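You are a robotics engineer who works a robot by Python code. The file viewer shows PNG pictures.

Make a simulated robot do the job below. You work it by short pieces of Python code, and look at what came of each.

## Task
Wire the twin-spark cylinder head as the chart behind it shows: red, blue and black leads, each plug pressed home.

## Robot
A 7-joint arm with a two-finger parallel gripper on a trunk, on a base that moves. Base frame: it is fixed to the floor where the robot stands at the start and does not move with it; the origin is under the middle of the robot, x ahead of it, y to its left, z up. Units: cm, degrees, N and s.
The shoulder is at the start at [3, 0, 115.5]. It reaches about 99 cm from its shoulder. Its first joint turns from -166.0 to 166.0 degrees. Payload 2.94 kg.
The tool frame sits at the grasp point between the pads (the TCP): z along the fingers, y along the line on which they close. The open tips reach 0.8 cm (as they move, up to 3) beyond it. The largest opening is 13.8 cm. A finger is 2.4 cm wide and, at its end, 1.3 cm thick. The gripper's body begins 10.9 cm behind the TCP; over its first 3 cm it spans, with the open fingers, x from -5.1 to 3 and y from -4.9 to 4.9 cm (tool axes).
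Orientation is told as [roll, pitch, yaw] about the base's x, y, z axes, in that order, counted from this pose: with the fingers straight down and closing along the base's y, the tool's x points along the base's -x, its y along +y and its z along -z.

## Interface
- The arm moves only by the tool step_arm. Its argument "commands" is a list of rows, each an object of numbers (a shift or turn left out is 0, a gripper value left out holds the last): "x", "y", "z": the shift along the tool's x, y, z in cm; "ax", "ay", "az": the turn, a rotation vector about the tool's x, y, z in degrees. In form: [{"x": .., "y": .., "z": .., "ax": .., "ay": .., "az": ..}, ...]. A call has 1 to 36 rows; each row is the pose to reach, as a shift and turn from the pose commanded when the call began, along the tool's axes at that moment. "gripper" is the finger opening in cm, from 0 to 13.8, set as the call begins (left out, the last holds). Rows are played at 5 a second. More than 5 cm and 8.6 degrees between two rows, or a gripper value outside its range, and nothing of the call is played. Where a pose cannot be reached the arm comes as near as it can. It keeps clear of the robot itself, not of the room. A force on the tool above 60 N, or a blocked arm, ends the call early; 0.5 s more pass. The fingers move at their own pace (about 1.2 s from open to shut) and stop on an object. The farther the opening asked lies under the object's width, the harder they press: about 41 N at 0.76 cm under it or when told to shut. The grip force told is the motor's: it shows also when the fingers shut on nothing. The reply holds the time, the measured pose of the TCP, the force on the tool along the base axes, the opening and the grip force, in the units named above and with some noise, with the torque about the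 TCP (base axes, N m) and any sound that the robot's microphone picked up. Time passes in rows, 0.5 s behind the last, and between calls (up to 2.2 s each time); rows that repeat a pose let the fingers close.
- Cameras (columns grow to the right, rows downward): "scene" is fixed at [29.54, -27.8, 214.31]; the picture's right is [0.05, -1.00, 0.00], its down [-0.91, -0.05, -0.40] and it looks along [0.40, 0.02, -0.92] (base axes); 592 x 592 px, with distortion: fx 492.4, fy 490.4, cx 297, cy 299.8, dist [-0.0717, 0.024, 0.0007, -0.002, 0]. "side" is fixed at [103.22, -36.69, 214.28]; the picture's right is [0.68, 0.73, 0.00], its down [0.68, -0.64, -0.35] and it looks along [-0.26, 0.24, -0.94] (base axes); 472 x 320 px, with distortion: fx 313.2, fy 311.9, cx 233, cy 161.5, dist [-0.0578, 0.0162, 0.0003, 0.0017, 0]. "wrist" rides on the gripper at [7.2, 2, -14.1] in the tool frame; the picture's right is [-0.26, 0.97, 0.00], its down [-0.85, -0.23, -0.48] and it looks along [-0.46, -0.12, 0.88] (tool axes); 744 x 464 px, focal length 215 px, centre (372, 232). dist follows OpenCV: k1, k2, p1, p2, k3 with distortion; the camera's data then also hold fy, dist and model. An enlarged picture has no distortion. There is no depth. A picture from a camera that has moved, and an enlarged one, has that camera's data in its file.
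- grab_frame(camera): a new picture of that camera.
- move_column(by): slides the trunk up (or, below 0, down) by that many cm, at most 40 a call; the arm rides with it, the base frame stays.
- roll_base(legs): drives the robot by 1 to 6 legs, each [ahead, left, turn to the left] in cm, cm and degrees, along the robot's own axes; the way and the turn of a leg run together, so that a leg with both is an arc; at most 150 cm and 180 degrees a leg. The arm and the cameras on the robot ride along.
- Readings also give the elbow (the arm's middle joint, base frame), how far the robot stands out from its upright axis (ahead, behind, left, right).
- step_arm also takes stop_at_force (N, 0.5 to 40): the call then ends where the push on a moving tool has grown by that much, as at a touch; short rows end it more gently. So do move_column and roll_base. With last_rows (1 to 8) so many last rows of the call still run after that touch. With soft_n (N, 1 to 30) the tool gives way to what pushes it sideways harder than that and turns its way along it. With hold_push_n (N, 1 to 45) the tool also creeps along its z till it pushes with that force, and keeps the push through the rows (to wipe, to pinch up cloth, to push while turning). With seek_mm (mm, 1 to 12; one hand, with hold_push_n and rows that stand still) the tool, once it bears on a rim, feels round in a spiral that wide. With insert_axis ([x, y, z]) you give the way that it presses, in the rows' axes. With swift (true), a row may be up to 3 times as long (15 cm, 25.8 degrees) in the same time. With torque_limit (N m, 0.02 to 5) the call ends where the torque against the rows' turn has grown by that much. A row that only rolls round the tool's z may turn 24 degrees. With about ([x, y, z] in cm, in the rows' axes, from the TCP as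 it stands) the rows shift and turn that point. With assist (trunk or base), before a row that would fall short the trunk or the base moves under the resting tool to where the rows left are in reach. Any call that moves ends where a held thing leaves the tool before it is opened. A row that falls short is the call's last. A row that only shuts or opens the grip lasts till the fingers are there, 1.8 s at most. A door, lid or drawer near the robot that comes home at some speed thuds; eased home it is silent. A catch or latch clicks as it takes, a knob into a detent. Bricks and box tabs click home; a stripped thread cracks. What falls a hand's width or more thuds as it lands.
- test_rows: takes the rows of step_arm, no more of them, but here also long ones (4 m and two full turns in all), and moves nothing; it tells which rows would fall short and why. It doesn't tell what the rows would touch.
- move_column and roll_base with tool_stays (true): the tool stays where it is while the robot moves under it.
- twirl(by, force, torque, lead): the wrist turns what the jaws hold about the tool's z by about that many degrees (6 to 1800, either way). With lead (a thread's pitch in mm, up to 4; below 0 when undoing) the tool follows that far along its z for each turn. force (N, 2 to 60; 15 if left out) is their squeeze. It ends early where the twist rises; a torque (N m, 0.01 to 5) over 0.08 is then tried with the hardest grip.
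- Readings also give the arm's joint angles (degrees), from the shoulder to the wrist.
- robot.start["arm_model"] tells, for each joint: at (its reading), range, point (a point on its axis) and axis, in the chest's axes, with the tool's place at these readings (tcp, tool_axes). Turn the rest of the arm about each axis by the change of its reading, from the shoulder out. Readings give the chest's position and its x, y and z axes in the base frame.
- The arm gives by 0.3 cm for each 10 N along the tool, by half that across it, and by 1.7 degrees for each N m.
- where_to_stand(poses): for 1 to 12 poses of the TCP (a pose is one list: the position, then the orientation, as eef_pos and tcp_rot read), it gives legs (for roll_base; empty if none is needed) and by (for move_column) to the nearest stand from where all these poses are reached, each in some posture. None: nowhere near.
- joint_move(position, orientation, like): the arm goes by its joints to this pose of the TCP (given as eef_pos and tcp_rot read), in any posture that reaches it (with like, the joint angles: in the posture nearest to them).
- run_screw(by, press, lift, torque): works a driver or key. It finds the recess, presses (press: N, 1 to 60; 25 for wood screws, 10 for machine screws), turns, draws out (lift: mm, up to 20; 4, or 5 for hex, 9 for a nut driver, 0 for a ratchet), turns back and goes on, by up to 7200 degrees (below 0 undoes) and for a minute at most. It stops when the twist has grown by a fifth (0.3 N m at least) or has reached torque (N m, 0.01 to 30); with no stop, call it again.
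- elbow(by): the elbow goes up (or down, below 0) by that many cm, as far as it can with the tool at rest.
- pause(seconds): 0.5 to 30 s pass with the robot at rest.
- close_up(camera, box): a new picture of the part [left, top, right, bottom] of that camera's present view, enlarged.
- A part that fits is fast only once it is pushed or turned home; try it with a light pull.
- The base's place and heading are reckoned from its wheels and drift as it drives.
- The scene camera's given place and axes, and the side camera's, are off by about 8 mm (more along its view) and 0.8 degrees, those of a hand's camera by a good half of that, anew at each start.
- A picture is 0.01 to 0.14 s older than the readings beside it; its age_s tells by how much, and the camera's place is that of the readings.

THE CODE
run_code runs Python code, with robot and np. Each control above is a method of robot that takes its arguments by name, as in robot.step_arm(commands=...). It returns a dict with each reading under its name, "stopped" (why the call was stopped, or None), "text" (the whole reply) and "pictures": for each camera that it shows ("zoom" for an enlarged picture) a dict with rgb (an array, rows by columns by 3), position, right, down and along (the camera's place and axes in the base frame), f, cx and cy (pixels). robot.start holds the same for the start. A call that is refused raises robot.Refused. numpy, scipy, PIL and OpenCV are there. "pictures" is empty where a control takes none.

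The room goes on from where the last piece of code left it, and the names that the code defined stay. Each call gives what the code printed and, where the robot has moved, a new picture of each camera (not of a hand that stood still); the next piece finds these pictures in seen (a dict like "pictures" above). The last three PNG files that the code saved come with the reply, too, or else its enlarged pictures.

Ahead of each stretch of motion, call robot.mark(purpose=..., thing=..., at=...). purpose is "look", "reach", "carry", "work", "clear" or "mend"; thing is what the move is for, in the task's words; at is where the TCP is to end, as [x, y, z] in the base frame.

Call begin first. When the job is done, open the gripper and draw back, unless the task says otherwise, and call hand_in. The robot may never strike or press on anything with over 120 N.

Request:
begin()

```text
The code runs in /workdir/runs/start0.
clock: 0.0
eef_pos: [43.02, 5.01, 118.64]
tcp_rot: [-0.1, -0.1, 0.0]
wrist_force: [-0.4, -0.5, -0.5]
ft_torque: [-0.02, -0.02, 0.04]
finger_gap: 13.81
finger_force: 0.0
joint angles: [10.9, 3.5, 18.8, 101.0, -1.2, 75.7, 8.2]
elbow: [8.51, 0.14, 151.25]
trunk travel left (down, up): [-37.5, 7.9]
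robot x, y, heading: [-0.46, -0.07, -0.0]
stands out: [48.1, 28.3, 28.3, 28.3]
chest position: [-0.09, 0.11, 115.46]
chest axes: [[1.0, 0.0, 0.0], [0.0, 1.0, 0.0], [0.0, 0.0, 1.0]]
at 0 s; pictures: scene, wrist, side
```

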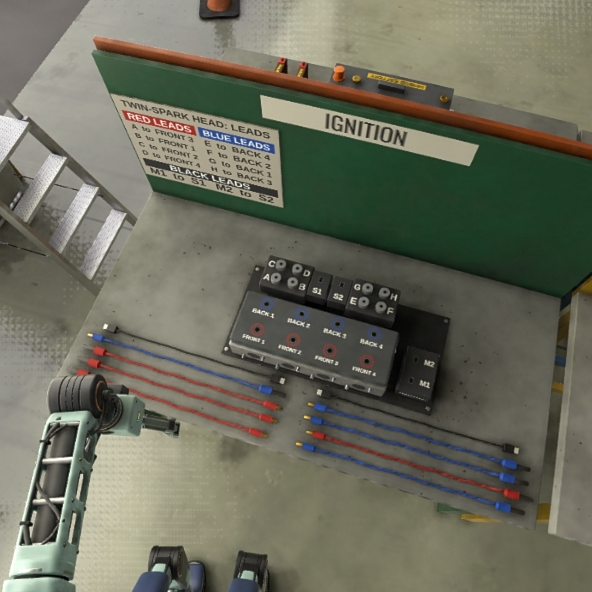

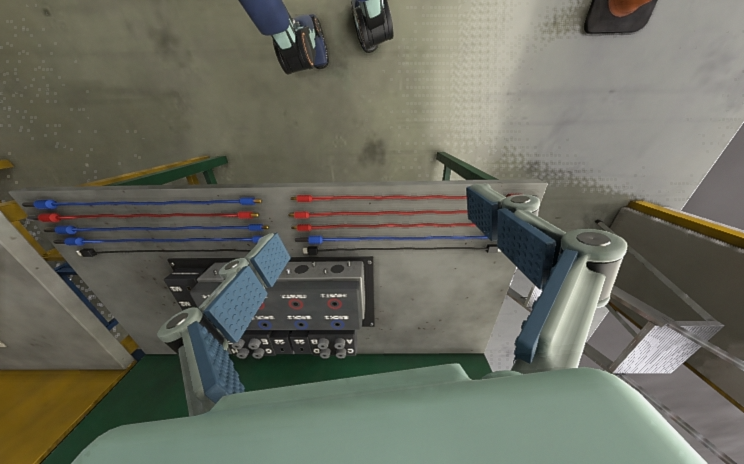

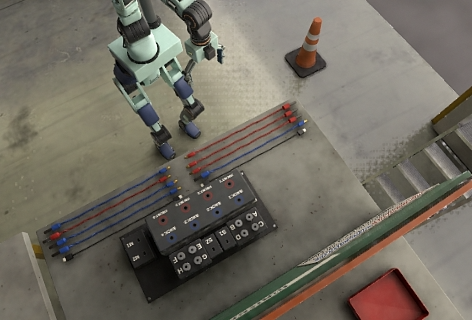

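```python
from PIL import Image
import cv2, json
print(robot.start.keys())
for k,v in robot.start.items():
    if k not in('pictures','text'): print(k,v)
for c,p in robot.start['pictures'].items():
    print(c,{k:v for k,v in p.items() if k!='rgb'})
r=robot.close_up(camera='scene',box=[100,80,300,220])
print(r['text'])
r=robot.close_up(camera='scene',box=[215,240,455,420])
r=robot.close_up(camera='scene',box=[60,300,300,450])
```

```text
dict_keys(['stopped', 'text', 'clock', 'eef_pos', 'tcp_rot', 'wrist_force', 'ft_torque', 'finger_gap', 'finger_force', 'joint angles', 'elbow', 'trunk travel left (down, up)', 'robot x, y, heading', 'stands out', 'chest position', 'chest axes', 'pictures', 'arm_model'])
stopped None
clock 0.0
eef_pos [43.02, 5.01, 118.64]
tcp_rot [-0.1, -0.1, 0.0]
wrist_force [-0.4, -0.5, -0.5]
ft_torque [-0.02, -0.02, 0.04]
finger_gap 13.81
finger_force 0.0
joint angles [10.9, 3.5, 18.8, 101.0, -1.2, 75.7, 8.2]
elbow [8.51, 0.14, 151.25]
trunk travel left (down, up) [-37.5, 7.9]
robot x, y, heading [-0.46, -0.07, -0.0]
stands out [48.1, 28.3, 28.3, 28.3]
chest position [-0.09, 0.11, 115.46]
chest axes [[1.0, 0.0, 0.0], [0.0, 1.0, 0.0], [0.0, 0.0, 1.0]]
arm_model {'at': [10.89, 3.52, 18.82, 100.97, -1.17, 75.7, 8.19], 'range': [[-164.0, 164.0], [-84.0, 118.0], [-147.0, 147.0], [2.0, 147.0], [-164.0, 164.0], [-115.0, 115.0], [-172.0, 172.0]], 'point': [[3.0, 0.0, -14.0], [3.0, 0.0, 0.0], [3.65, -0.13, 10.78], [8.55, 0.06, 35.73], [20.14, 1.65, 36.28], [42.97, 4.93, 30.4], [42.97, 4.93, 23.4]], 'axis': [[0.0, 0.0, -1.0], [0.189, 0.982, 0.0], [0.0603, -0.0116, 0.9981], [-0.1373, 0.9903, 0.0198], [0.9592, 0.1379, -0.247], [-0.1424, 0.9898, 0.0], [0.0, 0.0, -1.0]], 'slides': [False, False, False, False, False, False, False], 'tcp': [42.97, 4.93, 3.2], 'tool_axes':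 [[-1.0, 0.0, 0.0], [0.0, 1.0, 0.0], [0.0, 0.0, -1.0]]}
scene {'position': array([ 29.54, -27.8 , 214.31]), 'right': array([ 0.0513, -0.9987,  0.    ]), 'down': array([-0.9145, -0.0469, -0.4019]), 'along': array([ 0.4014,  0.0206, -0.9157]), 'f': 492.4, 'cx': 297.0, 'cy': 299.8, 'fy': 490.4, 'dist': array([-0.0717,  0.024 ,  0.0007, -0.002 ,  0.    ]), 'model': 'radial', 'age_s': 0.121}
wrist {'position': array([ 35.79,   6.92, 132.83]), 'right': array([ 0.263 ,  0.9648, -0.0016]), 'down': array([ 0.8481, -0.2304,  0.4771]), 'along': array([ 0.4598, -0.1268, -0.8789]), 'f': 215.1, 'cx': 372.0, 'cy': 232.0, 'age_s': 0.14}
side {'position': array([103.22, -36.69, 214.28]), 'right': array([0.6822, 0.7312, 0.    ]), 'down': array([ 0.6846, -0.6387, -0.3512]), 'along': array([-0.2568,  0.2396, -0.9363]), 'f': 313.2, 'cx': 233.0, 'cy': 161.5, 'fy': 311.9, 'dist': array([-0.0578,  0.0162,  0.0003,  0.0017,  0.    ]), 'model': 'radial', 'age_s': 0.11}
2.90 times; it has an f, cx and cy of its own
at 0 s; pictures: 002_zoom.png, 003_zoom.png, 004_zoom.png
```

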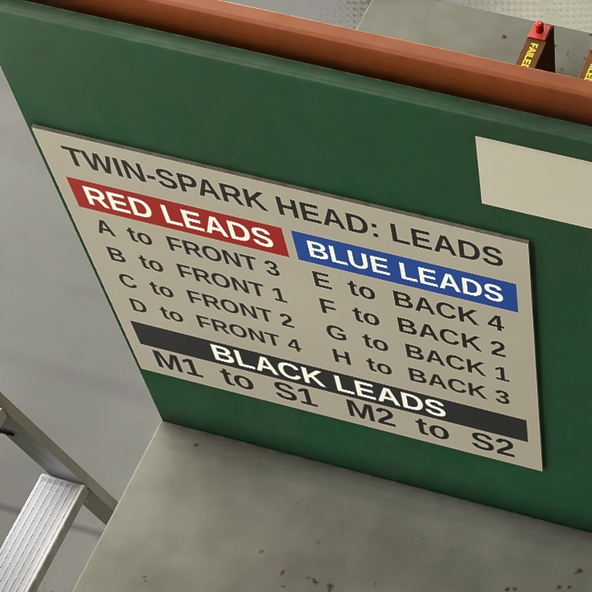

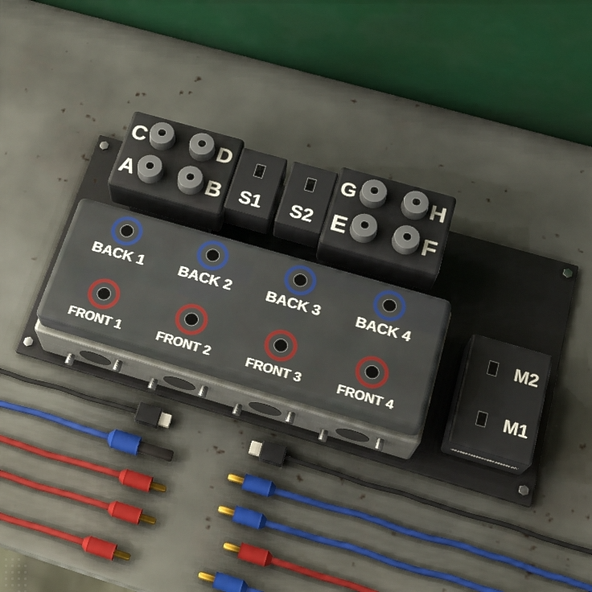

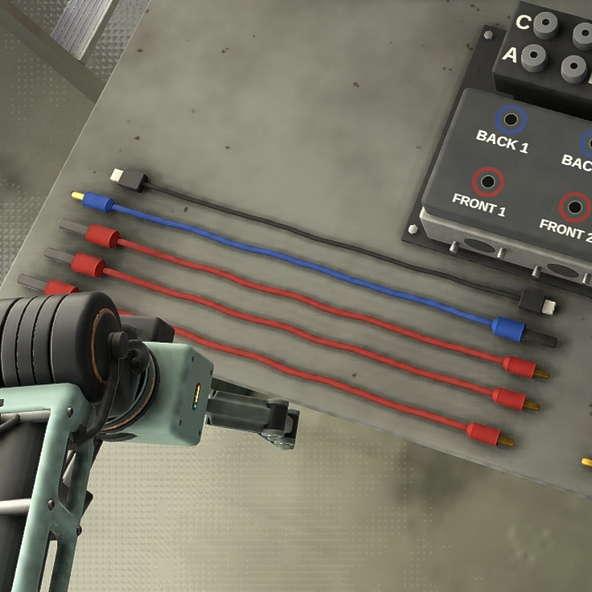

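```python
Z={}
def zoom(name,cam,box):
    r=robot.close_up(camera=cam,box=box)
    Z[name]=r['pictures']['zoom']
    return Z[name]
zoom('a','scene',[250,360,350,460]);zoom('b','scene',[450,430,550,530]);zoom('c','scene',[60,305,160,405])
print({k:v for k,v in Z['a'].items() if k!='rgb'})
```

```text
{'position': array([ 29.54, -27.8 , 214.31]), 'right': array([ 0.0513, -0.9987,  0.    ]), 'down': array([-0.9145, -0.0469, -0.4019]), 'along': array([ 0.4014,  0.0206, -0.9157]), 'f': 2867.3, 'cx': 277.6, 'cy': -352.2, 'age_s': 0.121}
at 0 s; pictures: 005_zoom.png, 006_zoom.png, 007_zoom.png
```

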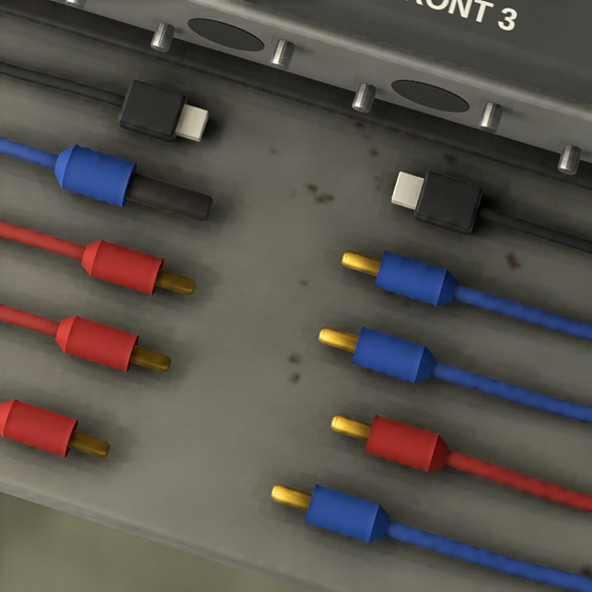

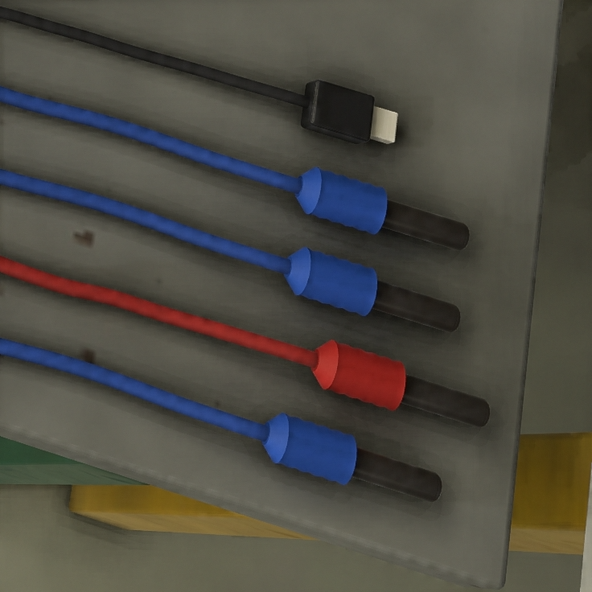

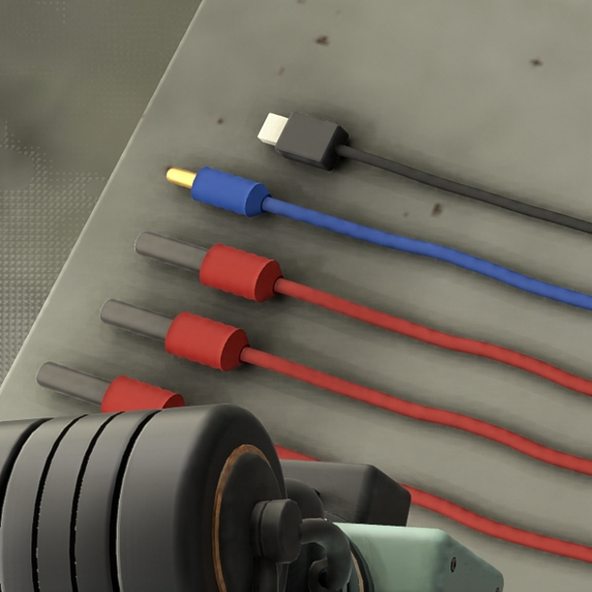

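```python
zoom('d','scene',[250,245,350,345]);zoom('e','scene',[320,265,420,365]);zoom('f','scene',[355,320,455,420])
```

```text
at 0 s; pictures: 008_zoom.png, 009_zoom.png, 010_zoom.png
```

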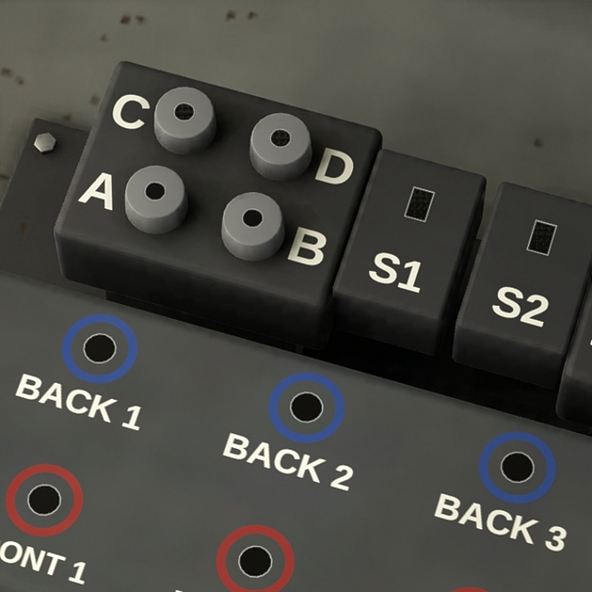

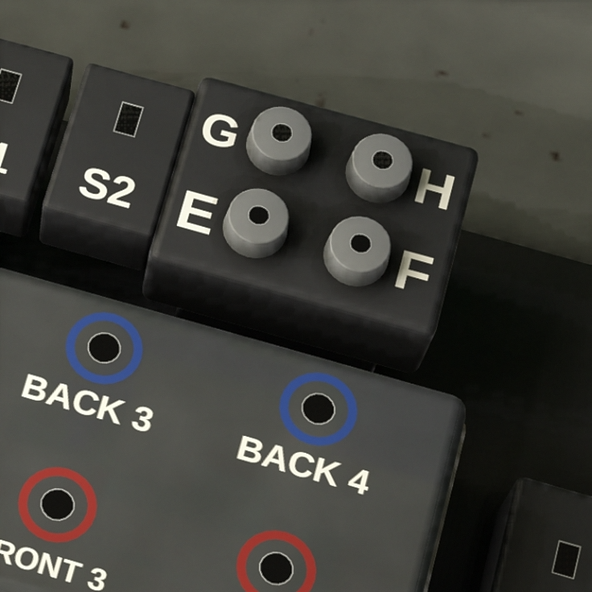

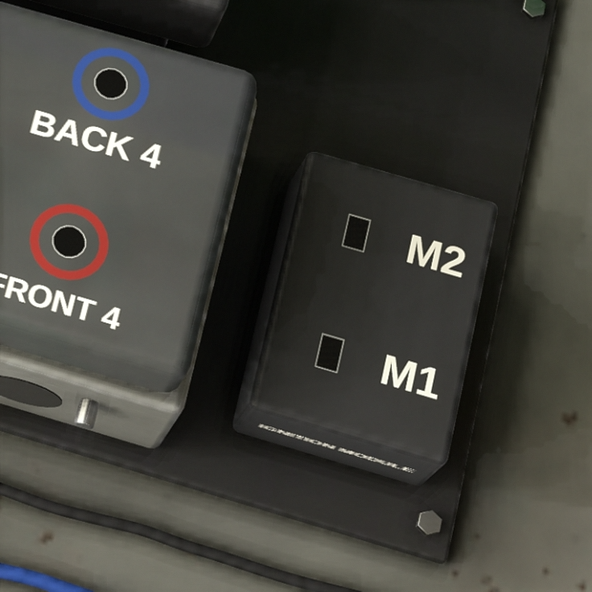

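```python
zoom('g','side',[110,160,290,310]);zoom('h','side',[150,90,320,220]);zoom('i','side',[35,155,205,275])
```

```text
at 0 s; pictures: 011_zoom.png, 012_zoom.png, 013_zoom.png
```

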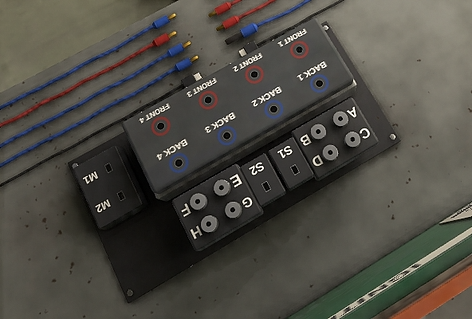

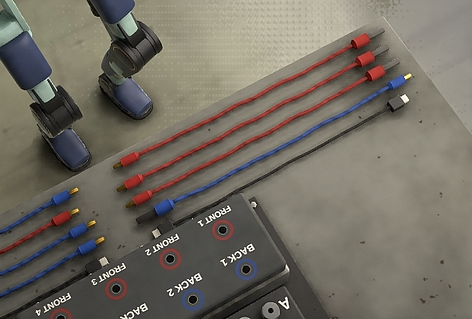

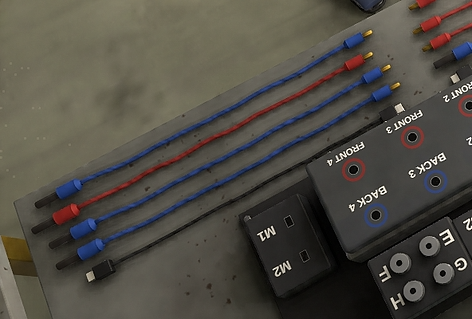

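```python
zoom('j','wrist',[220,180,380,280]);zoom('k','wrist',[210,250,390,370]);zoom('l','wrist',[10,170,170,270])
```

```text
at 0 s; pictures: 014_zoom.png, 015_zoom.png, 016_zoom.png
```

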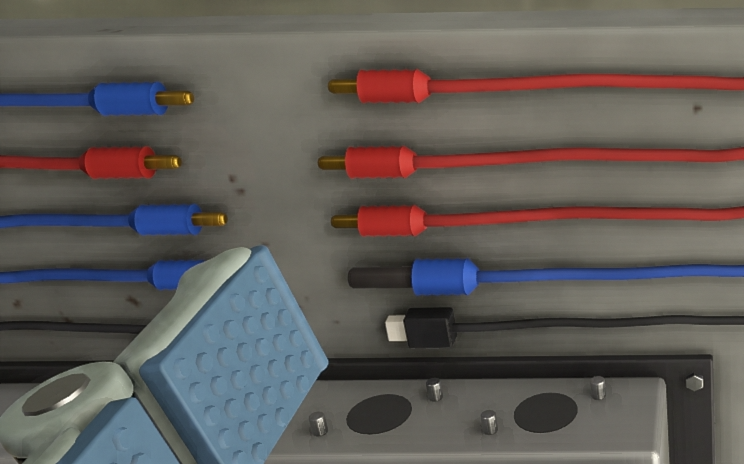

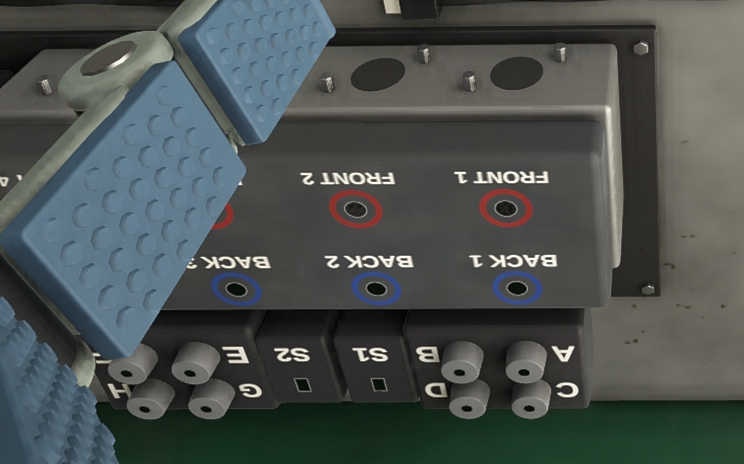

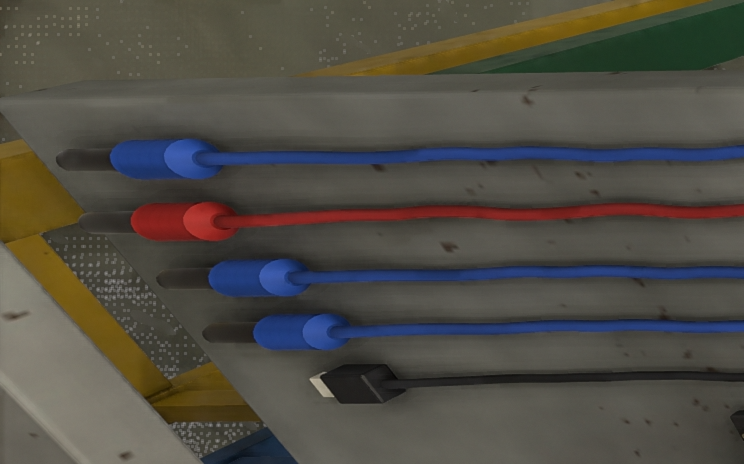

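```python
from scipy.spatial.transform import Rotation as Rot
from scipy.optimize import least_squares
np.set_printoptions(precision=2,suppress=True,linewidth=150)
def ray(p,u,v):
    x=(u-p['cx'])/p['f']; y=(v-p['cy'])/p.get('fy',p['f'])
    if 'dist' in p:
        x,y=cv2.undistortPoints(np.array([[[x,y]]],float),np.eye(3),np.array(p['dist']))[0,0]
    d=x*np.array(p['right'])+y*np.array(p['down'])+np.array(p['along'])
    return np.array(p['position'],float),d/np.linalg.norm(d)
def proj(p,P):
    q=np.array(P,float)-p['position']
    x=q@p['right']/(q@p['along']); y=q@p['down']/(q@p['along'])
    if 'dist' in p:
        k1,k2,p1,p2,k3=p['dist']; r2=x*x+y*y
        f=1+k1*r2+k2*r2*r2
        x,y=x*f+2*p1*x*y+p2*(r2+2*x*x), y*f+p1*(r2+2*y*y)+2*p2*x*y
    return np.array([p['cx']+p['f']*x,p['cy']+p.get('fy',p['f'])*y])
def tri(rays):
    A=np.zeros((3,3));b=np.zeros(3)
    for o,d in rays:
        M=np.eye(3)-np.outer(d,d);A+=M;b+=M@o
    P=np.linalg.solve(A,b)
    return P,[float(np.linalg.norm(np.cross(P-o,d))) for o,d in rays]
def onz(p,u,v,z):
    o,d=ray(p,u,v);return o+d*(z-o[2])/d[2]
obs={
'B1':[('d',99.5,347.5),('g',319,84),('k',516,288)],
'B2':[('d',306,407),('g',274,109),('k',375,289)],
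'B3':[('d',517,467),('g',227,135.5),('k',235,289)],
'B4':[('e',318,408),('g',179,162.5)],
'F1':[('d',44,499),('g',300,50),('k',506,208)],
'F2':[('d',255,561),('g',254,74),('k',356,209)],
'F3':[('e',57.5,504),('g',208,100)],
'F4':[('e',276,568),('g',160.5,126.5)],
'A':[('d',155,191),('g',341,119),('k',527,372)],
'B':[('d',252,218),('g',319,132),('k',459,372)],
'C':[('d',184,111),('g',353,140),('k',530,408)],
'D':[('d',281,137),('g',331,153),('k',467,408)],
'E':[('e',258,215),('g',221,189),('k',190,373)],
'F':[('e',359.5,243),('g',198,202),('k',123,373)],
'G':[('e',281.5,133),('g',233,211),('k',206,409)],
'H':[('e',382,160),('g',209,224.5),('k',142,409)],
'S1':[('d',419,203.5),('g',295,170),('k',378,385)],
'S2':[('d',542,237),('g',266.5,187),('k',303,385)],
'M1':[('f',329.5,353),('g',109,169)],
'M2':[('f',356.5,233),('g',121,196)],
'boltFL':[('g',326,27),('k',641,47)],
'boltBL':[('d',45,143),('g',393,137),('k',649,289)],
'boltFR':[('f',429,522),('g',74,165)],
'boltBR':[('f',533,6),('g',130,293)],
}
P0={}
for k,o in obs.items():
    P,e=tri([ray(Z[n],u,v) for n,u,v in o]);P0[k]=P;print(k,P,np.round(e,2))
```

```text
B1 [ 82.77 -15.99  91.77] [1.32 1.2  0.48]
B2 [ 80.29 -25.7   91.78] [1.29 1.42 0.55]
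B3 [ 77.83 -35.49  91.68] [1.19 1.5  0.64]
B4 [ 75.65 -45.26  88.63] [1.08 1.08]
F1 [ 75.25 -14.03  91.53] [1.29 1.23 0.46]
F2 [ 72.67 -23.83  91.62] [1.15 1.24 0.46]
F3 [ 70.32 -33.46  88.92] [0.98 0.98]
F4 [ 67.91 -43.44  88.51] [0.94 0.94]
A [ 90.57 -17.86  92.84] [1.57 1.31 0.55]
B [ 89.38 -22.62  92.82] [1.46 1.46 0.55]
C [ 94.83 -18.99  92.92] [1.54 1.37 0.53]
D [ 93.69 -23.68  92.88] [1.51 1.48 0.54]
E [ 84.5  -42.48  92.6 ] [1.24 1.5  0.69]
F [ 83.23 -47.12  92.67] [1.19 1.74 0.86]
G [ 88.8  -43.49  92.65] [1.36 1.64 0.73]
H [ 87.53 -48.17  92.71] [1.28 1.75 0.83]
S1 [ 91.21 -30.47  91.41] [1.41 1.51 0.58]
S2 [ 89.81 -36.34  91.27] [1.4  1.55 0.62]
M1 [ 65.36 -56.71  80.85] [1. 1.]
M2 [ 71.24 -58.12  81.23] [1.06 1.06]
boltFL [73.21 -3.62 80.42] [0.5 0.5]
boltBL [ 99.28 -10.77  80.31] [1.78 1.43 0.56]
boltFR [ 58.5  -62.14  76.43] [0.98 0.98]
boltBR [ 85.67 -68.94  75.76] [1.23 1.23]
at 0 s; pictures: none, as the robot has not moved
```

```python
import time, os
print(os.cpu_count())
from scipy.ndimage import map_coordinates,gaussian_filter
SZ={'scene':(592,592),'side':(472,320),'wrist':(744,464)}
def zoom_at(cam,uv,k=6):
    W,H=SZ[cam];w=W/k;h=H/k
    l=np.clip(uv[0]-w/2,0,W-w);t=np.clip(uv[1]-h/2,0,H-h)
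    return robot.close_up(camera=cam,box=[int(l),int(t),int(l+w+.999),int(t+h+.999)])['pictures']['zoom']
def projN(p,P):
    q=np.asarray(P,float)-p['position']
    w=q@p['along']
    x=q@p['right']/w; y=q@p['down']/w
    if 'dist' in p:
        k1,k2,p1,p2,k3=p['dist']; r2=x*x+y*y
        f=1+k1*r2+k2*r2*r2
        x,y=x*f+2*p1*x*y+p2*(r2+2*x*x), y*f+p1*(r2+2*y*y)+2*p2*x*y
    return np.stack([p['cx']+p['f']*x,p['cy']+p.get('fy',p['f'])*y],-1)
def ortho(p,C,half=2.0,res=0.02,ax=(np.array([0,-1.,0]),np.array([-1.,0,0]))):
    s=np.arange(-half,half+1e-6,res)
    G=np.asarray(C)+s[None,:,None]*ax[0]+s[:,None,None]*ax[1]
    uv=projN(p,G).astype(np.float32)
    return cv2.remap(p['rgb'],uv[...,0],uv[...,1],cv2.INTER_CUBIC)
t0=time.time()
SP=robot.start['pictures']
shots={}
tiles=[]
for cam,names in (('scene','def'),('side','g'),('wrist','k')):
    row=[]
    for k,o in obs.items():
        oo=[x for x in o if x[0] in names]
        if not oo: row.append(np.zeros((81,81,3),np.uint8));continue
        n,u,v=oo[0]
        C=onz(Z[n],u,v,P0[k][2])
        p=zoom_at(cam,proj(SP[cam],C))
        shots[cam,k]=(p,C)
        row.append(ortho(p,C,1.6,0.04))
    tiles.append(np.hstack(row[:12]));tiles.append(np.hstack(row[12:]))
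Image.fromarray(np.vstack(tiles)).save('t.png')
print(time.time()-t0)
```

```text
2
81.2250964641571
at 0 s; pictures: t.png
```

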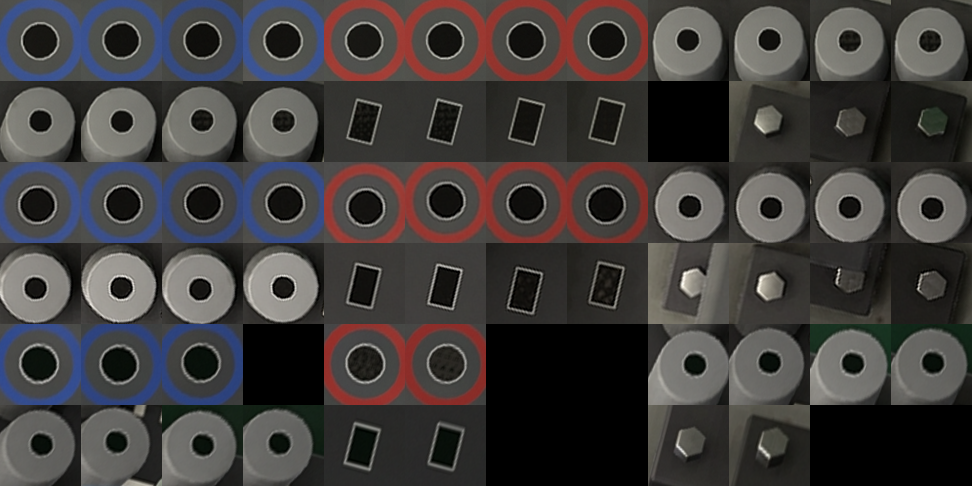

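```python
from scipy import ndimage as ndi
def hole_center(p,C,half=1.6,res=0.02,ret=False):
    im=ortho(p,C,half,res).astype(float).mean(2)
    im=gaussian_filter(im,1.0)
    n=im.shape[0];c=(n-1)/2
    yy,xx=np.mgrid[:n,:n]
    rr=np.hypot(yy-c,xx-c)*res
    dark=np.median(im[rr<0.2]); hi=np.percentile(im[rr<1.0],95)
    th=dark+0.42*(hi-dark)
    lab,_=ndi.label(im<th)
    m=ndi.binary_fill_holes(lab==lab[int(c),int(c)])
    cy,cx=ndi.center_of_mass(m)
    area=m.sum()*res*res
    Q=np.asarray(C)+np.array([-(cy-c)*res,-(cx-c)*res,0])
    return Q,area
OBS0=[]
for (cam,k),(p,C) in shots.items():
    if k.startswith('bolt'):
        if cam=='side' and k in('boltFL','boltFR'): continue
        Q=C;s=0.12
    else:
        Q,a=hole_center(p,C);s=0.03
        print(cam,k,Q-C,round(2*np.sqrt(a/np.pi),2),end=' | ')
    o,d=ray(p,*proj(p,Q))
    R=np.array([p['right'],p['down'],p['along']])
    dc=R@d
    OBS0.append((cam,k,dc[:2]/dc[2],s/np.linalg.norm(Q-o)))
```

```text
scene B1 [-0.02  0.02  0.  ] 1.34 | scene B2 [ 0.01 -0.    0.  ] 1.34 | scene B3 [ 0.01 -0.    0.  ] 1.34 | scene B4 [-0.01  0.01  0.  ] 1.38 | scene F1 [-0.02  0.01  0.  ] 1.34 | scene F2 [-0.    0.02  0.  ] 1.34 | scene F3 [-0.01  0.02  0.  ] 1.37 | scene F4 [0.   0.02 0.  ] 1.38 | scene A [0.01 0.02 0.  ] 0.86 | scene B [ 0.02 -0.01  0.  ] 0.85 | scene C [-0.02  0.02  0.  ] 0.86 | scene D [-0.03  0.05  0.  ] 0.86 | scene E [ 0.01 -0.    0.  ] 0.86 | scene F [ 0.   -0.02  0.  ] 0.86 | scene G [0.04 0.01 0.  ] 0.86 | scene H [ 0.01 -0.01  0.  ] 0.86 | scene S1 [-0.02  0.01  0.  ] 1.29 | scene S2 [-0.02  0.04  0.  ] 1.29 | scene M1 [-0.01 -0.    0.  ] 1.35 | scene M2 [0.01 0.03 0.  ] 1.34 | side B1 [-0.1   0.12  0.  ] 1.34 | side B2 [-0.06 -0.08  0.  ] 1.34 | side B3 [-0.03 -0.04  0.  ] 1.35 | side B4 [-0.03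 -0.07  0.  ] 1.38 | side F1 [-0.2  -0.05  0.  ] 1.34 | side F2 [ 0.06 -0.03  0.  ] 1.34 | side F3 [-0.03  0.    0.  ] 1.37 | side F4 [-0.09  0.06  0.  ] 1.38 | side A [-0.16 -0.06  0.  ] 0.88 | side B [-0.22 -0.07  0.  ] 0.87 | side C [-0.19  0.02  0.  ] 0.88 | side D [-0.24 -0.04  0.  ] 0.88 | side E [-0.19  0.19  0.  ] 0.87 | side F [-0.18  0.    0.  ] 0.88 | side G [-0.24  0.09  0.  ] 0.87 | side H [-0.17  0.    0.  ] 0.88 | side S1 [-0.1   0.02  0.  ] 1.29 | side S2 [-0.14  0.02  0.  ] 1.3 | side M1 [-0.29  0.06  0.  ] 1.34 | side M2 [-0.07  0.04  0.  ] 1.35 | wrist B1 [0.03 0.06 0.  ] 1.37 | wrist B2 [-0.    0.09  0.  ] 1.36 | wrist B3 [0.06 0.05 0.  ] 1.36 | wrist F1 [ 0.04 -0.04  0.  ] 1.39 | wrist F2 [ 0.03 -0.05  0.  ] 1.39 | wrist A [-0.01 -0.26  0.  ] 0.85 | wrist B [ 0.08 -0.01  0.  ] 0.85 | wrist C [ 0.04 -0.1   0.  ] 0.84 | wrist D [ 0.06 -0.06  0.  ] 0.84 | wrist E [ 0.04 -0.05  0.  ] 0.85 | wrist F [0.13 0.2  0.  ] 0.84 | wrist G [ 0.01 -0.02  0.  ] 0.84 | wrist H [0.08 0.16 0.  ] 0.84 | wrist S1 [-0.04  0.09  0.  ] 1.29 | wrist S2 [-0.06 -0.02  0.  ] 1.29 |
at 0 s; pictures: none, as the robot has not moved
```

```python
def camR(p): return np.array([p['right'],p['down'],p['along']],float).T  # cols
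def orth(R):
    U,_,V=np.linalg.svd(R);return U@V
VIEWS={c:dict(cam=c,pos=np.array(SP[c]['position'],float),R=orth(camR(SP[c])),grp=0) for c in SP}
OBS=[(cam,k,xy,s) for cam,k,xy,s in OBS0]
def addobs(view,k,p,u,v,scm,dist):
    o,d=ray(p,u,v);dc=np.linalg.solve(camR(p),d);OBS.append((view,k,dc[:2]/dc[2],scm/dist))
# manual points: metal-tip centres
man={
'tL1':[('a',91,444),('h',118,167),('j',343,87)],
'tL2':[('a',153,360),('h',121,189),('j',332,163)],
'tL3':[('a',177,283),('h',131,205),('j',345,222)],
'tR1':[('a',290,495),('i',368,34),('j',175,98)],
'tR2':[('a',349,426),('i',368,55),('j',163,163)],
'tR3':[('a',337,338),('i',386,68),('j',210,219)],
'oR1':[('b',310,449),('i',68,188),('l',160,159)],
'oR2':[('b',360,375),('i',65,213),('l',180,221)],
'oR3':[('b',332,281),('i',82,228),('l',253,278)],
'oR4':[('b',343,200),('i',90,249),('l',296,332)],
'oL2':[('c',205,342),('h',364,59)],
'oL3':[('c',240,272),('h',375,73)],
'oL4':[('c',229,191),('h',396,83)],
}
cn={**{n:'scene' for n in 'abcdef'},**{n:'side' for n in 'ghi'},**{n:'wrist' for n in 'jkl'}}
for k,o in man.items():
    P0[k]=tri([ray(Z[n],u,v) for n,u,v in o])[0]
    for n,u,v in o: addobs(cn[n],k,Z[n],u,v,0.2,130 if cn[n]!='wrist' else 70)
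GROUPS=[['B1','B2','B3','B4','F1','F2','F3','F4'],list('ABCDEFGH'),['S1','S2'],['M1','M2'],['boltFL','boltFR','boltBL','boltBR'],['tL1','tL2','tL3','tR1','tR2','tR3','oL4'],['oR1','oR2','oR3','oR4','oL2','oL3']]
GS=[.01,.01,.01,.01,.01,.1,.1]
CAL={c:np.zeros(6) for c in SP}
def apply(pos,R,d):
    return pos+R@d[:3], R@Rot.from_rotvec(np.radians(d[3:])).as_matrix()
def BA(verbose=True):
    keys=sorted({o[1] for o in OBS}); cams=['scene','side','wrist']
    wv=[v for v in VIEWS if VIEWS[v]['cam']=='wrist']
    x0=np.concatenate([CAL[c] for c in cams]+[np.zeros(6*len(wv)),np.zeros(3)]+[P0[k] for k in keys])
    n0=18+6*len(wv)
    ki={k:i for i,k in enumerate(keys)}
    byv={v:[o for o in OBS if o[0]==v] for v in VIEWS}
    arr={v:(np.array([ki[o[1]] for o in l],int),np.array([o[2] for o in l]),np.array([o[3] for o in l])) for v,l in byv.items() if l}
    def f(x,det=False):
        r=[];P=x[n0+3:].reshape(-1,3);dd={}
        for v,(ii,xy,s) in arr.items():
            V=VIEWS[v];ci=cams.index(V['cam'])
            pos,R=apply(V['pos'],V['R'],x[6*ci:6*ci+6])
            if V['cam']=='wrist':
                j=18+6*wv.index(v);pos,R=apply(pos,R,x[j:j+6])
            if V['grp']==0 and any(W['grp'] for W in VIEWS.values()) and V['cam']=='wrist':
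                g=x[n0:n0+3];Rg=Rot.from_euler('z',g[2],degrees=True).as_matrix();pos=Rg@pos+[g[0],g[1],0];R=Rg@R
            q=(P[ii]-pos)@R
            e=(q[:,:2]/q[:,2:]-xy)/s[:,None];r.append(e.ravel());dd[v]=np.sqrt((e**2).mean())
        if det: return dd
        r.append(x[0:6]/[.8,.8,1.2,.6,.6,.6]/PRI);r.append(x[6:12]/[.8,.8,1.2,.6,.6,.6]/PRI);r.append(x[12:18]/[.35,.35,.5,.35,.35,.35])
        r.append((x[18:n0].reshape(-1,6)/[.03,.03,.03,.08,.08,.08]).ravel());r.append(x[n0:n0+3]/[2,2,2])
        for g,s in zip(GROUPS,GS):
            z=np.array([P[ki[k],2] for k in g if k in ki]);r.append((z-z.mean())/s)
        return np.concatenate(r)
    S=least_squares(f,x0,loss='soft_l1',f_scale=2)
    x=S.x;cov=np.linalg.pinv(S.jac.T@S.jac);sd=np.sqrt(np.diag(cov))
    for i,c in enumerate(cams):
        CAL[c]=x[6*i:6*i+6]
        if verbose: print(c,CAL[c],sd[6*i:6*i+6])
    for k in keys:
        P0[k]=x[n0+3+3*ki[k]:n0+6+3*ki[k]]
    if verbose:
        print('g',x[n0:n0+3],{k:round(v,2) for k,v in f(x,True).items()})
        for k in keys: print(k,P0[k],sd[n0+3+3*ki[k]:n0+6+3*ki[k]])
PRI=1
BA()
def fix(p,cam):
    pos,R=apply(np.array(p['position'],float),orth(camR(p)),CAL[cam])
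    q=dict(p);q.update(position=pos,right=R[:,0],down=R[:,1],along=R[:,2]);return q
```

```text
scene [-0.09 -0.1  -0.81  0.21 -0.64 -0.16] [0.44 0.44 0.74 0.18 0.18 0.27]
side [-0.52 -0.47 -0.01  0.42 -0.39  0.93] [0.5  0.56 0.85 0.19 0.15 0.28]
wrist [ 0.03  0.07  0.32  0.03 -0.27 -0.39] [0.31 0.34 0.46 0.15 0.16 0.26]
g [ 0.  0. -0.] {'scene': np.float64(0.2), 'wrist': np.float64(0.16), 'side': np.float64(0.28)}
A [ 89.15 -17.37  94.45] [0.56 0.42 0.64]
B [ 88.   -21.99  94.45] [0.56 0.44 0.64]
B1 [ 81.48 -15.35  93.46] [0.52 0.4  0.65]
B2 [ 79.09 -24.98  93.46] [0.51 0.43 0.65]
B3 [ 76.71 -34.59  93.46] [0.51 0.47 0.65]
B4 [ 74.31 -44.2   93.46] [0.51 0.53 0.65]
C [ 93.38 -18.42  94.45] [0.59 0.44 0.64]
D [ 92.23 -23.03  94.45] [0.59 0.45 0.64]
E [ 83.18 -41.41  94.45] [0.55 0.53 0.64]
F [ 82.03 -46.02  94.45] [0.55 0.55 0.64]
F1 [ 73.97 -13.49  93.46] [0.47 0.37 0.65]
F2 [ 71.58 -23.1   93.46] [0.46 0.4  0.65]
F3 [ 69.19 -32.74  93.46] [0.47 0.45 0.65]
F4 [ 66.8  -42.35  93.46] [0.47 0.5  0.65]
G [ 87.42 -42.46  94.45] [0.58 0.54 0.64]
H [ 86.26 -47.08  94.45] [0.58 0.57 0.64]
M1 [ 64.17 -54.97  87.04] [0.5  0.59 0.7 ]
M2 [ 69.94 -56.4   87.04] [0.53 0.61 0.7 ]
S1 [ 89.86 -29.69  92.97] [0.58 0.48 0.65]
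S2 [ 88.42 -35.47  92.97] [0.58 0.5  0.65]
boltBL [ 97.8  -10.35  82.03] [0.64 0.44 0.75]
boltBR [ 83.76 -66.76  82.03] [0.63 0.72 0.75]
boltFL [71.72 -3.91 82.03] [0.48 0.37 0.75]
boltFR [ 57.8  -60.33  82.03] [0.51 0.64 0.75]
oL2 [65.24 33.01 82.34] [0.51 0.48 0.74]
oL3 [68.88 32.16 82.34] [0.52 0.48 0.74]
oL4 [73.12 33.76 81.96] [0.54 0.5  0.75]
oR1 [ 33.46 -78.48  82.34] [0.56 0.78 0.74]
oR2 [ 36.64 -81.01  82.34] [0.56 0.8  0.74]
oR3 [ 40.56 -80.29  82.35] [0.56 0.8  0.74]
oR4 [ 44.14 -81.18  82.34] [0.56 0.81 0.74]
tL1 [ 48.44 -16.98  81.94] [0.41 0.37 0.75]
tL2 [ 52.32 -19.47  81.95] [0.42 0.39 0.75]
tL3 [ 55.92 -20.29  81.95] [0.43 0.39 0.75]
tR1 [ 46.66 -26.04  81.95] [0.41 0.41 0.75]
tR2 [ 49.83 -28.55  81.98] [0.42 0.43 0.75]
tR3 [ 53.73 -27.78  81.96] [0.43 0.43 0.75]
at 0 s; pictures: none, as the robot has not moved
```

```python
d=P0['F1']-P0['F4'];YAW=np.degrees(np.arctan2(d[1],d[0]))-90;print(YAW)
U=np.array([np.cos(np.radians(YAW)),np.sin(np.radians(YAW)),0]);V=np.array([-U[1],U[0],0]);UP=np.array([0,0,1.])
ORG=np.mean([P0[k] for k in ['F1','F2','F3','F4']],0)*[1,1,0]
def b2w(u,v,z): return ORG+u*U+v*V+z*UP
def w2b(P): P=np.asarray(P)-ORG;return np.stack([P@U,P@V,P[...,2]],-1)
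for k in P0: print(k,w2b(P0[k]),end=' | ')
def bmap(pics,z,u0,u1,v0,v1,res,grid=5):
    us=np.arange(u1,u0,-res);vs=np.arange(v1,v0,-res)
    G=ORG+us[:,None,None]*U+vs[None,:,None]*V+z*UP
    out=np.zeros(G.shape,np.uint8)
    for p in pics:
        uv=projN(p,G).astype(np.float32);H,W=p['rgb'].shape[:2]
        m=(uv[...,0]>=0)&(uv[...,0]<W-1)&(uv[...,1]>=0)&(uv[...,1]<H-1)&((G-p['position'])@p['along']>0)
        out[m]=cv2.remap(p['rgb'],uv[...,0],uv[...,1],cv2.INTER_CUBIC)[m]
    if grid:
        for u in np.arange(np.ceil(u0/grid)*grid,u1,grid):
            y=int(round((u1-u)/res));cv2.line(out,(0,y),(8,y),(255,255,0));cv2.putText(out,'%g'%u,(9,y+4),0,.4,(255,255,0))
            for v in np.arange(np.ceil(v0/grid)*grid,v1,grid):
                x=int(round((v1-v)/res));cv2.drawMarker(out,(x,y),(255,255,0),cv2.MARKER_CROSS,4)
        for v in np.arange(np.ceil(v0/grid)*grid,v1,grid):
            x=int(round((v1-v)/res));cv2.putText(out,'%g'%v,(x-10,12),0,.4,(255,255,0))
    return out
ps=[fix(SP['scene'],'scene')]+[fix(robot.close_up(camera='scene',box=b)['pictures']['zoom'],'scene') for b in ([50,260,250,460],[200,250,400,450],[360,340,560,540],[220,340,420,540])]+[fix(Z[n],'scene') for n in 'abc']
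Image.fromarray(bmap(ps,82.2,-28,48,-66,66,0.1)).save('m.png')
Image.fromarray(np.hstack([bmap(ps,82.2,-26,-2,44,64,0.04,2),bmap(ps,82.2,-26,-2,-12,12,0.04,2),bmap(ps,82.2,-26,-2,-64,-44,0.04,2)])).save('m2.png')
```

```text
-13.948229015390169
B1 [ 7.74 14.87 93.46] | B2 [ 7.74  4.95 93.46] | B3 [ 7.74 -4.95 93.46] | B4 [  7.74 -14.85  93.46] | F1 [-0.   14.87 93.46] | F2 [ 0.    4.96 93.46] | F3 [ 0.   -4.96 93.46] | F4 [ -0.   -14.87  93.46] | A [15.67 14.76 94.45] | B [15.67 10.   94.45] | C [20.03 14.76 94.45] | D [20.02 10.01 94.45] | E [ 15.67 -10.01  94.45] | F [ 15.67 -14.76  94.45] | G [ 20.03 -10.01  94.45] | H [ 20.03 -14.77  94.45] | S1 [19.33  2.98 92.97] | S2 [19.33 -2.98 92.97] | M1 [  0.48 -27.75  87.04] | M2 [  6.44 -27.75  87.04] | boltFL [-4.49 23.62 82.03] | boltBL [22.37 23.66 82.03] | boltFR [ -4.41 -34.49  82.03] | boltBR [ 22.35 -34.47  82.03] | tL1 [-23.94   5.33  81.94] | tL2 [-19.57   3.85  81.95] | tL3 [-15.88   3.91  81.95] | tR1 [-23.48  -3.9   81.95] | tR2 [-19.79  -5.57  81.98] | tR3 [-16.19  -3.88  81.96] | oR1 [-23.65 -57.97  82.34] | oR2 [-19.95 -59.66  82.34] | oR3 [-16.32 -58.01  82.35] | oR4 [-12.63 -58.02  82.34] | oL2 [-19.68  57.89  82.34] | oL3 [-15.95  57.95  82.34] | oL4 [-12.21  60.52  81.96] |
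at 0 s; pictures: m.png, m2.png
```

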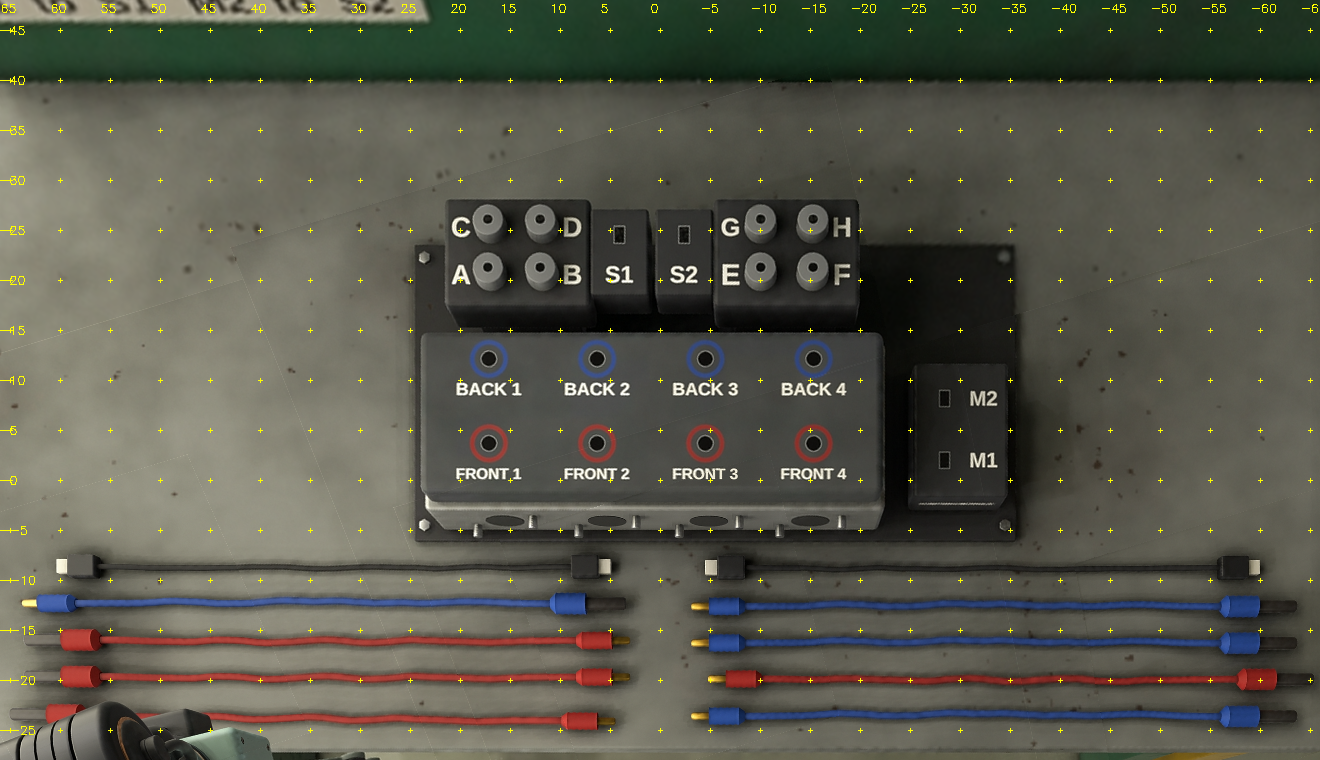

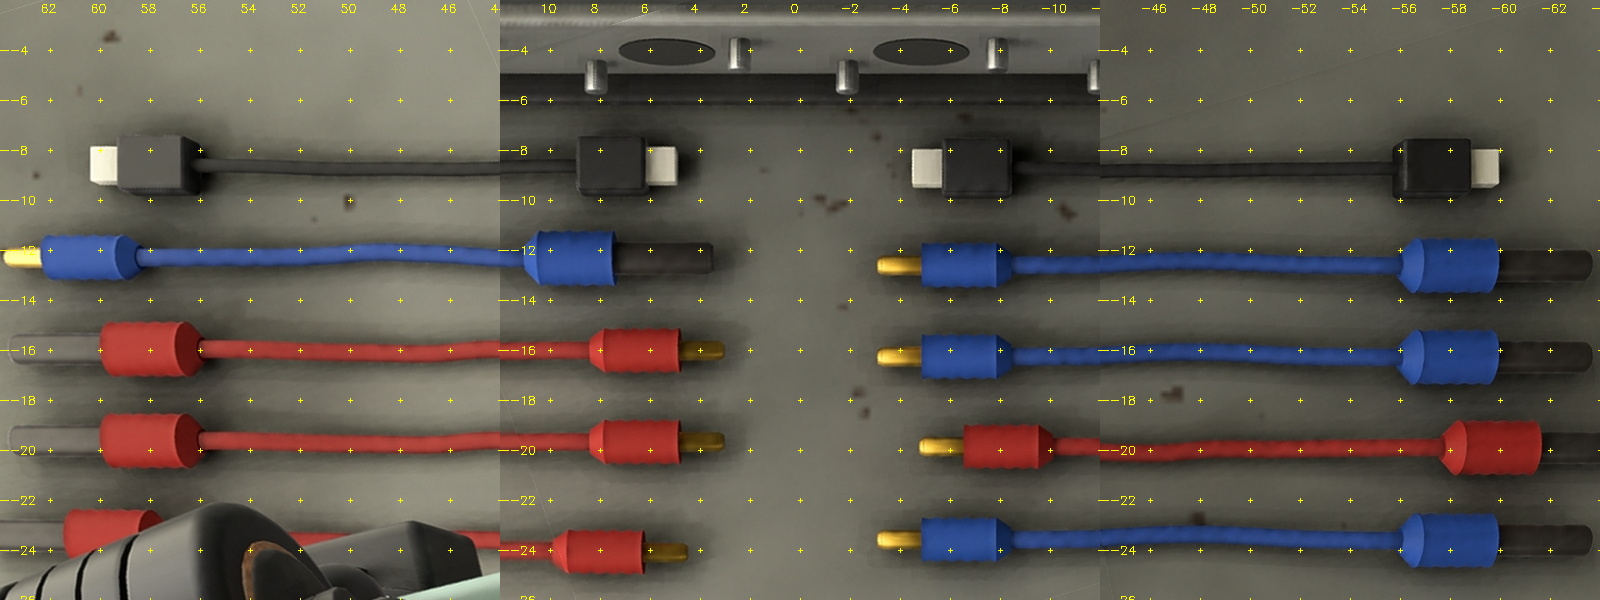

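```python
R0=np.diag([-1.,1,-1])
def rpy2R(a): return Rot.from_euler('xyz',a,degrees=True).as_matrix()@R0
def R2rpy(R): return Rot.from_matrix(R@R0).as_euler('xyz',degrees=True)
def hdir(a): a=np.radians(a);return np.cos(a)*U+np.sin(a)*V   # bench heading, 0=away from robot, 90=left
def Rpick(a,th):
    t=hdir(a);th=np.radians(th);z=np.sin(th)*t-np.cos(th)*UP;x=np.cos(th)*t+np.sin(th)*UP
    return np.array([x,np.cross(z,x),z]).T
def Rins(a,th):   # hand points along heading a, plug points down
    h=hdir(a);th=np.radians(th);z=-np.sin(th)*UP+np.cos(th)*h;x=-np.cos(th)*UP-np.sin(th)*h
    return np.array([x,np.cross(z,x),z]).T
def pose(P,R): return [float(x) for x in list(P)+list(R2rpy(R))]
print(w2b(np.array([0,0,0.])))
for name,pl in dict(S=[pose(P0['S1']+[0,0,2],Rins(90,60)),pose(P0['S2']+[0,0,2],Rins(-90,60))],
   all=[pose(P0['C']+[0,0,2],Rins(0,60)),pose(P0['H']+[0,0,2],Rins(0,60)),pose(b2w(-24,8,82.6),Rpick(-90,60)),pose(b2w(-24,-6,82.6),Rpick(90,60)),pose(b2w(-12,60,82.6),Rpick(90,60)),pose(b2w(-8,-50,82.6),Rpick(-90,50))]).items():
    r=robot.where_to_stand(poses=pl);print(name,{k:v for k,v in r.items() if k!='pictures'})
zoom('r1','side',[90,0,260,170]);zoom('r2','scene',[40,360,200,470]);zoom('r3','wrist',[100,0,560,200])
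```

```text
[-75.04  10.13   0.  ]
S {'stopped': None, 'text': 'legs: [[30.0, -22.5, 0.0], [0.0, 0.0, -15.0]]\nby: 0.0', 'legs': [[30.0, -22.5, 0.0], [0.0, 0.0, -15.0]], 'by': 0.0}
all {'stopped': None, 'text': 'legs: [[22.5, -15.0, 0.0]]\nby: 0.0', 'legs': [[22.5, -15.0, 0.0]], 'by': 0.0}
at 0 s; pictures: scene, wrist, side, 087_zoom.png, 088_zoom.png, 089_zoom.png
```

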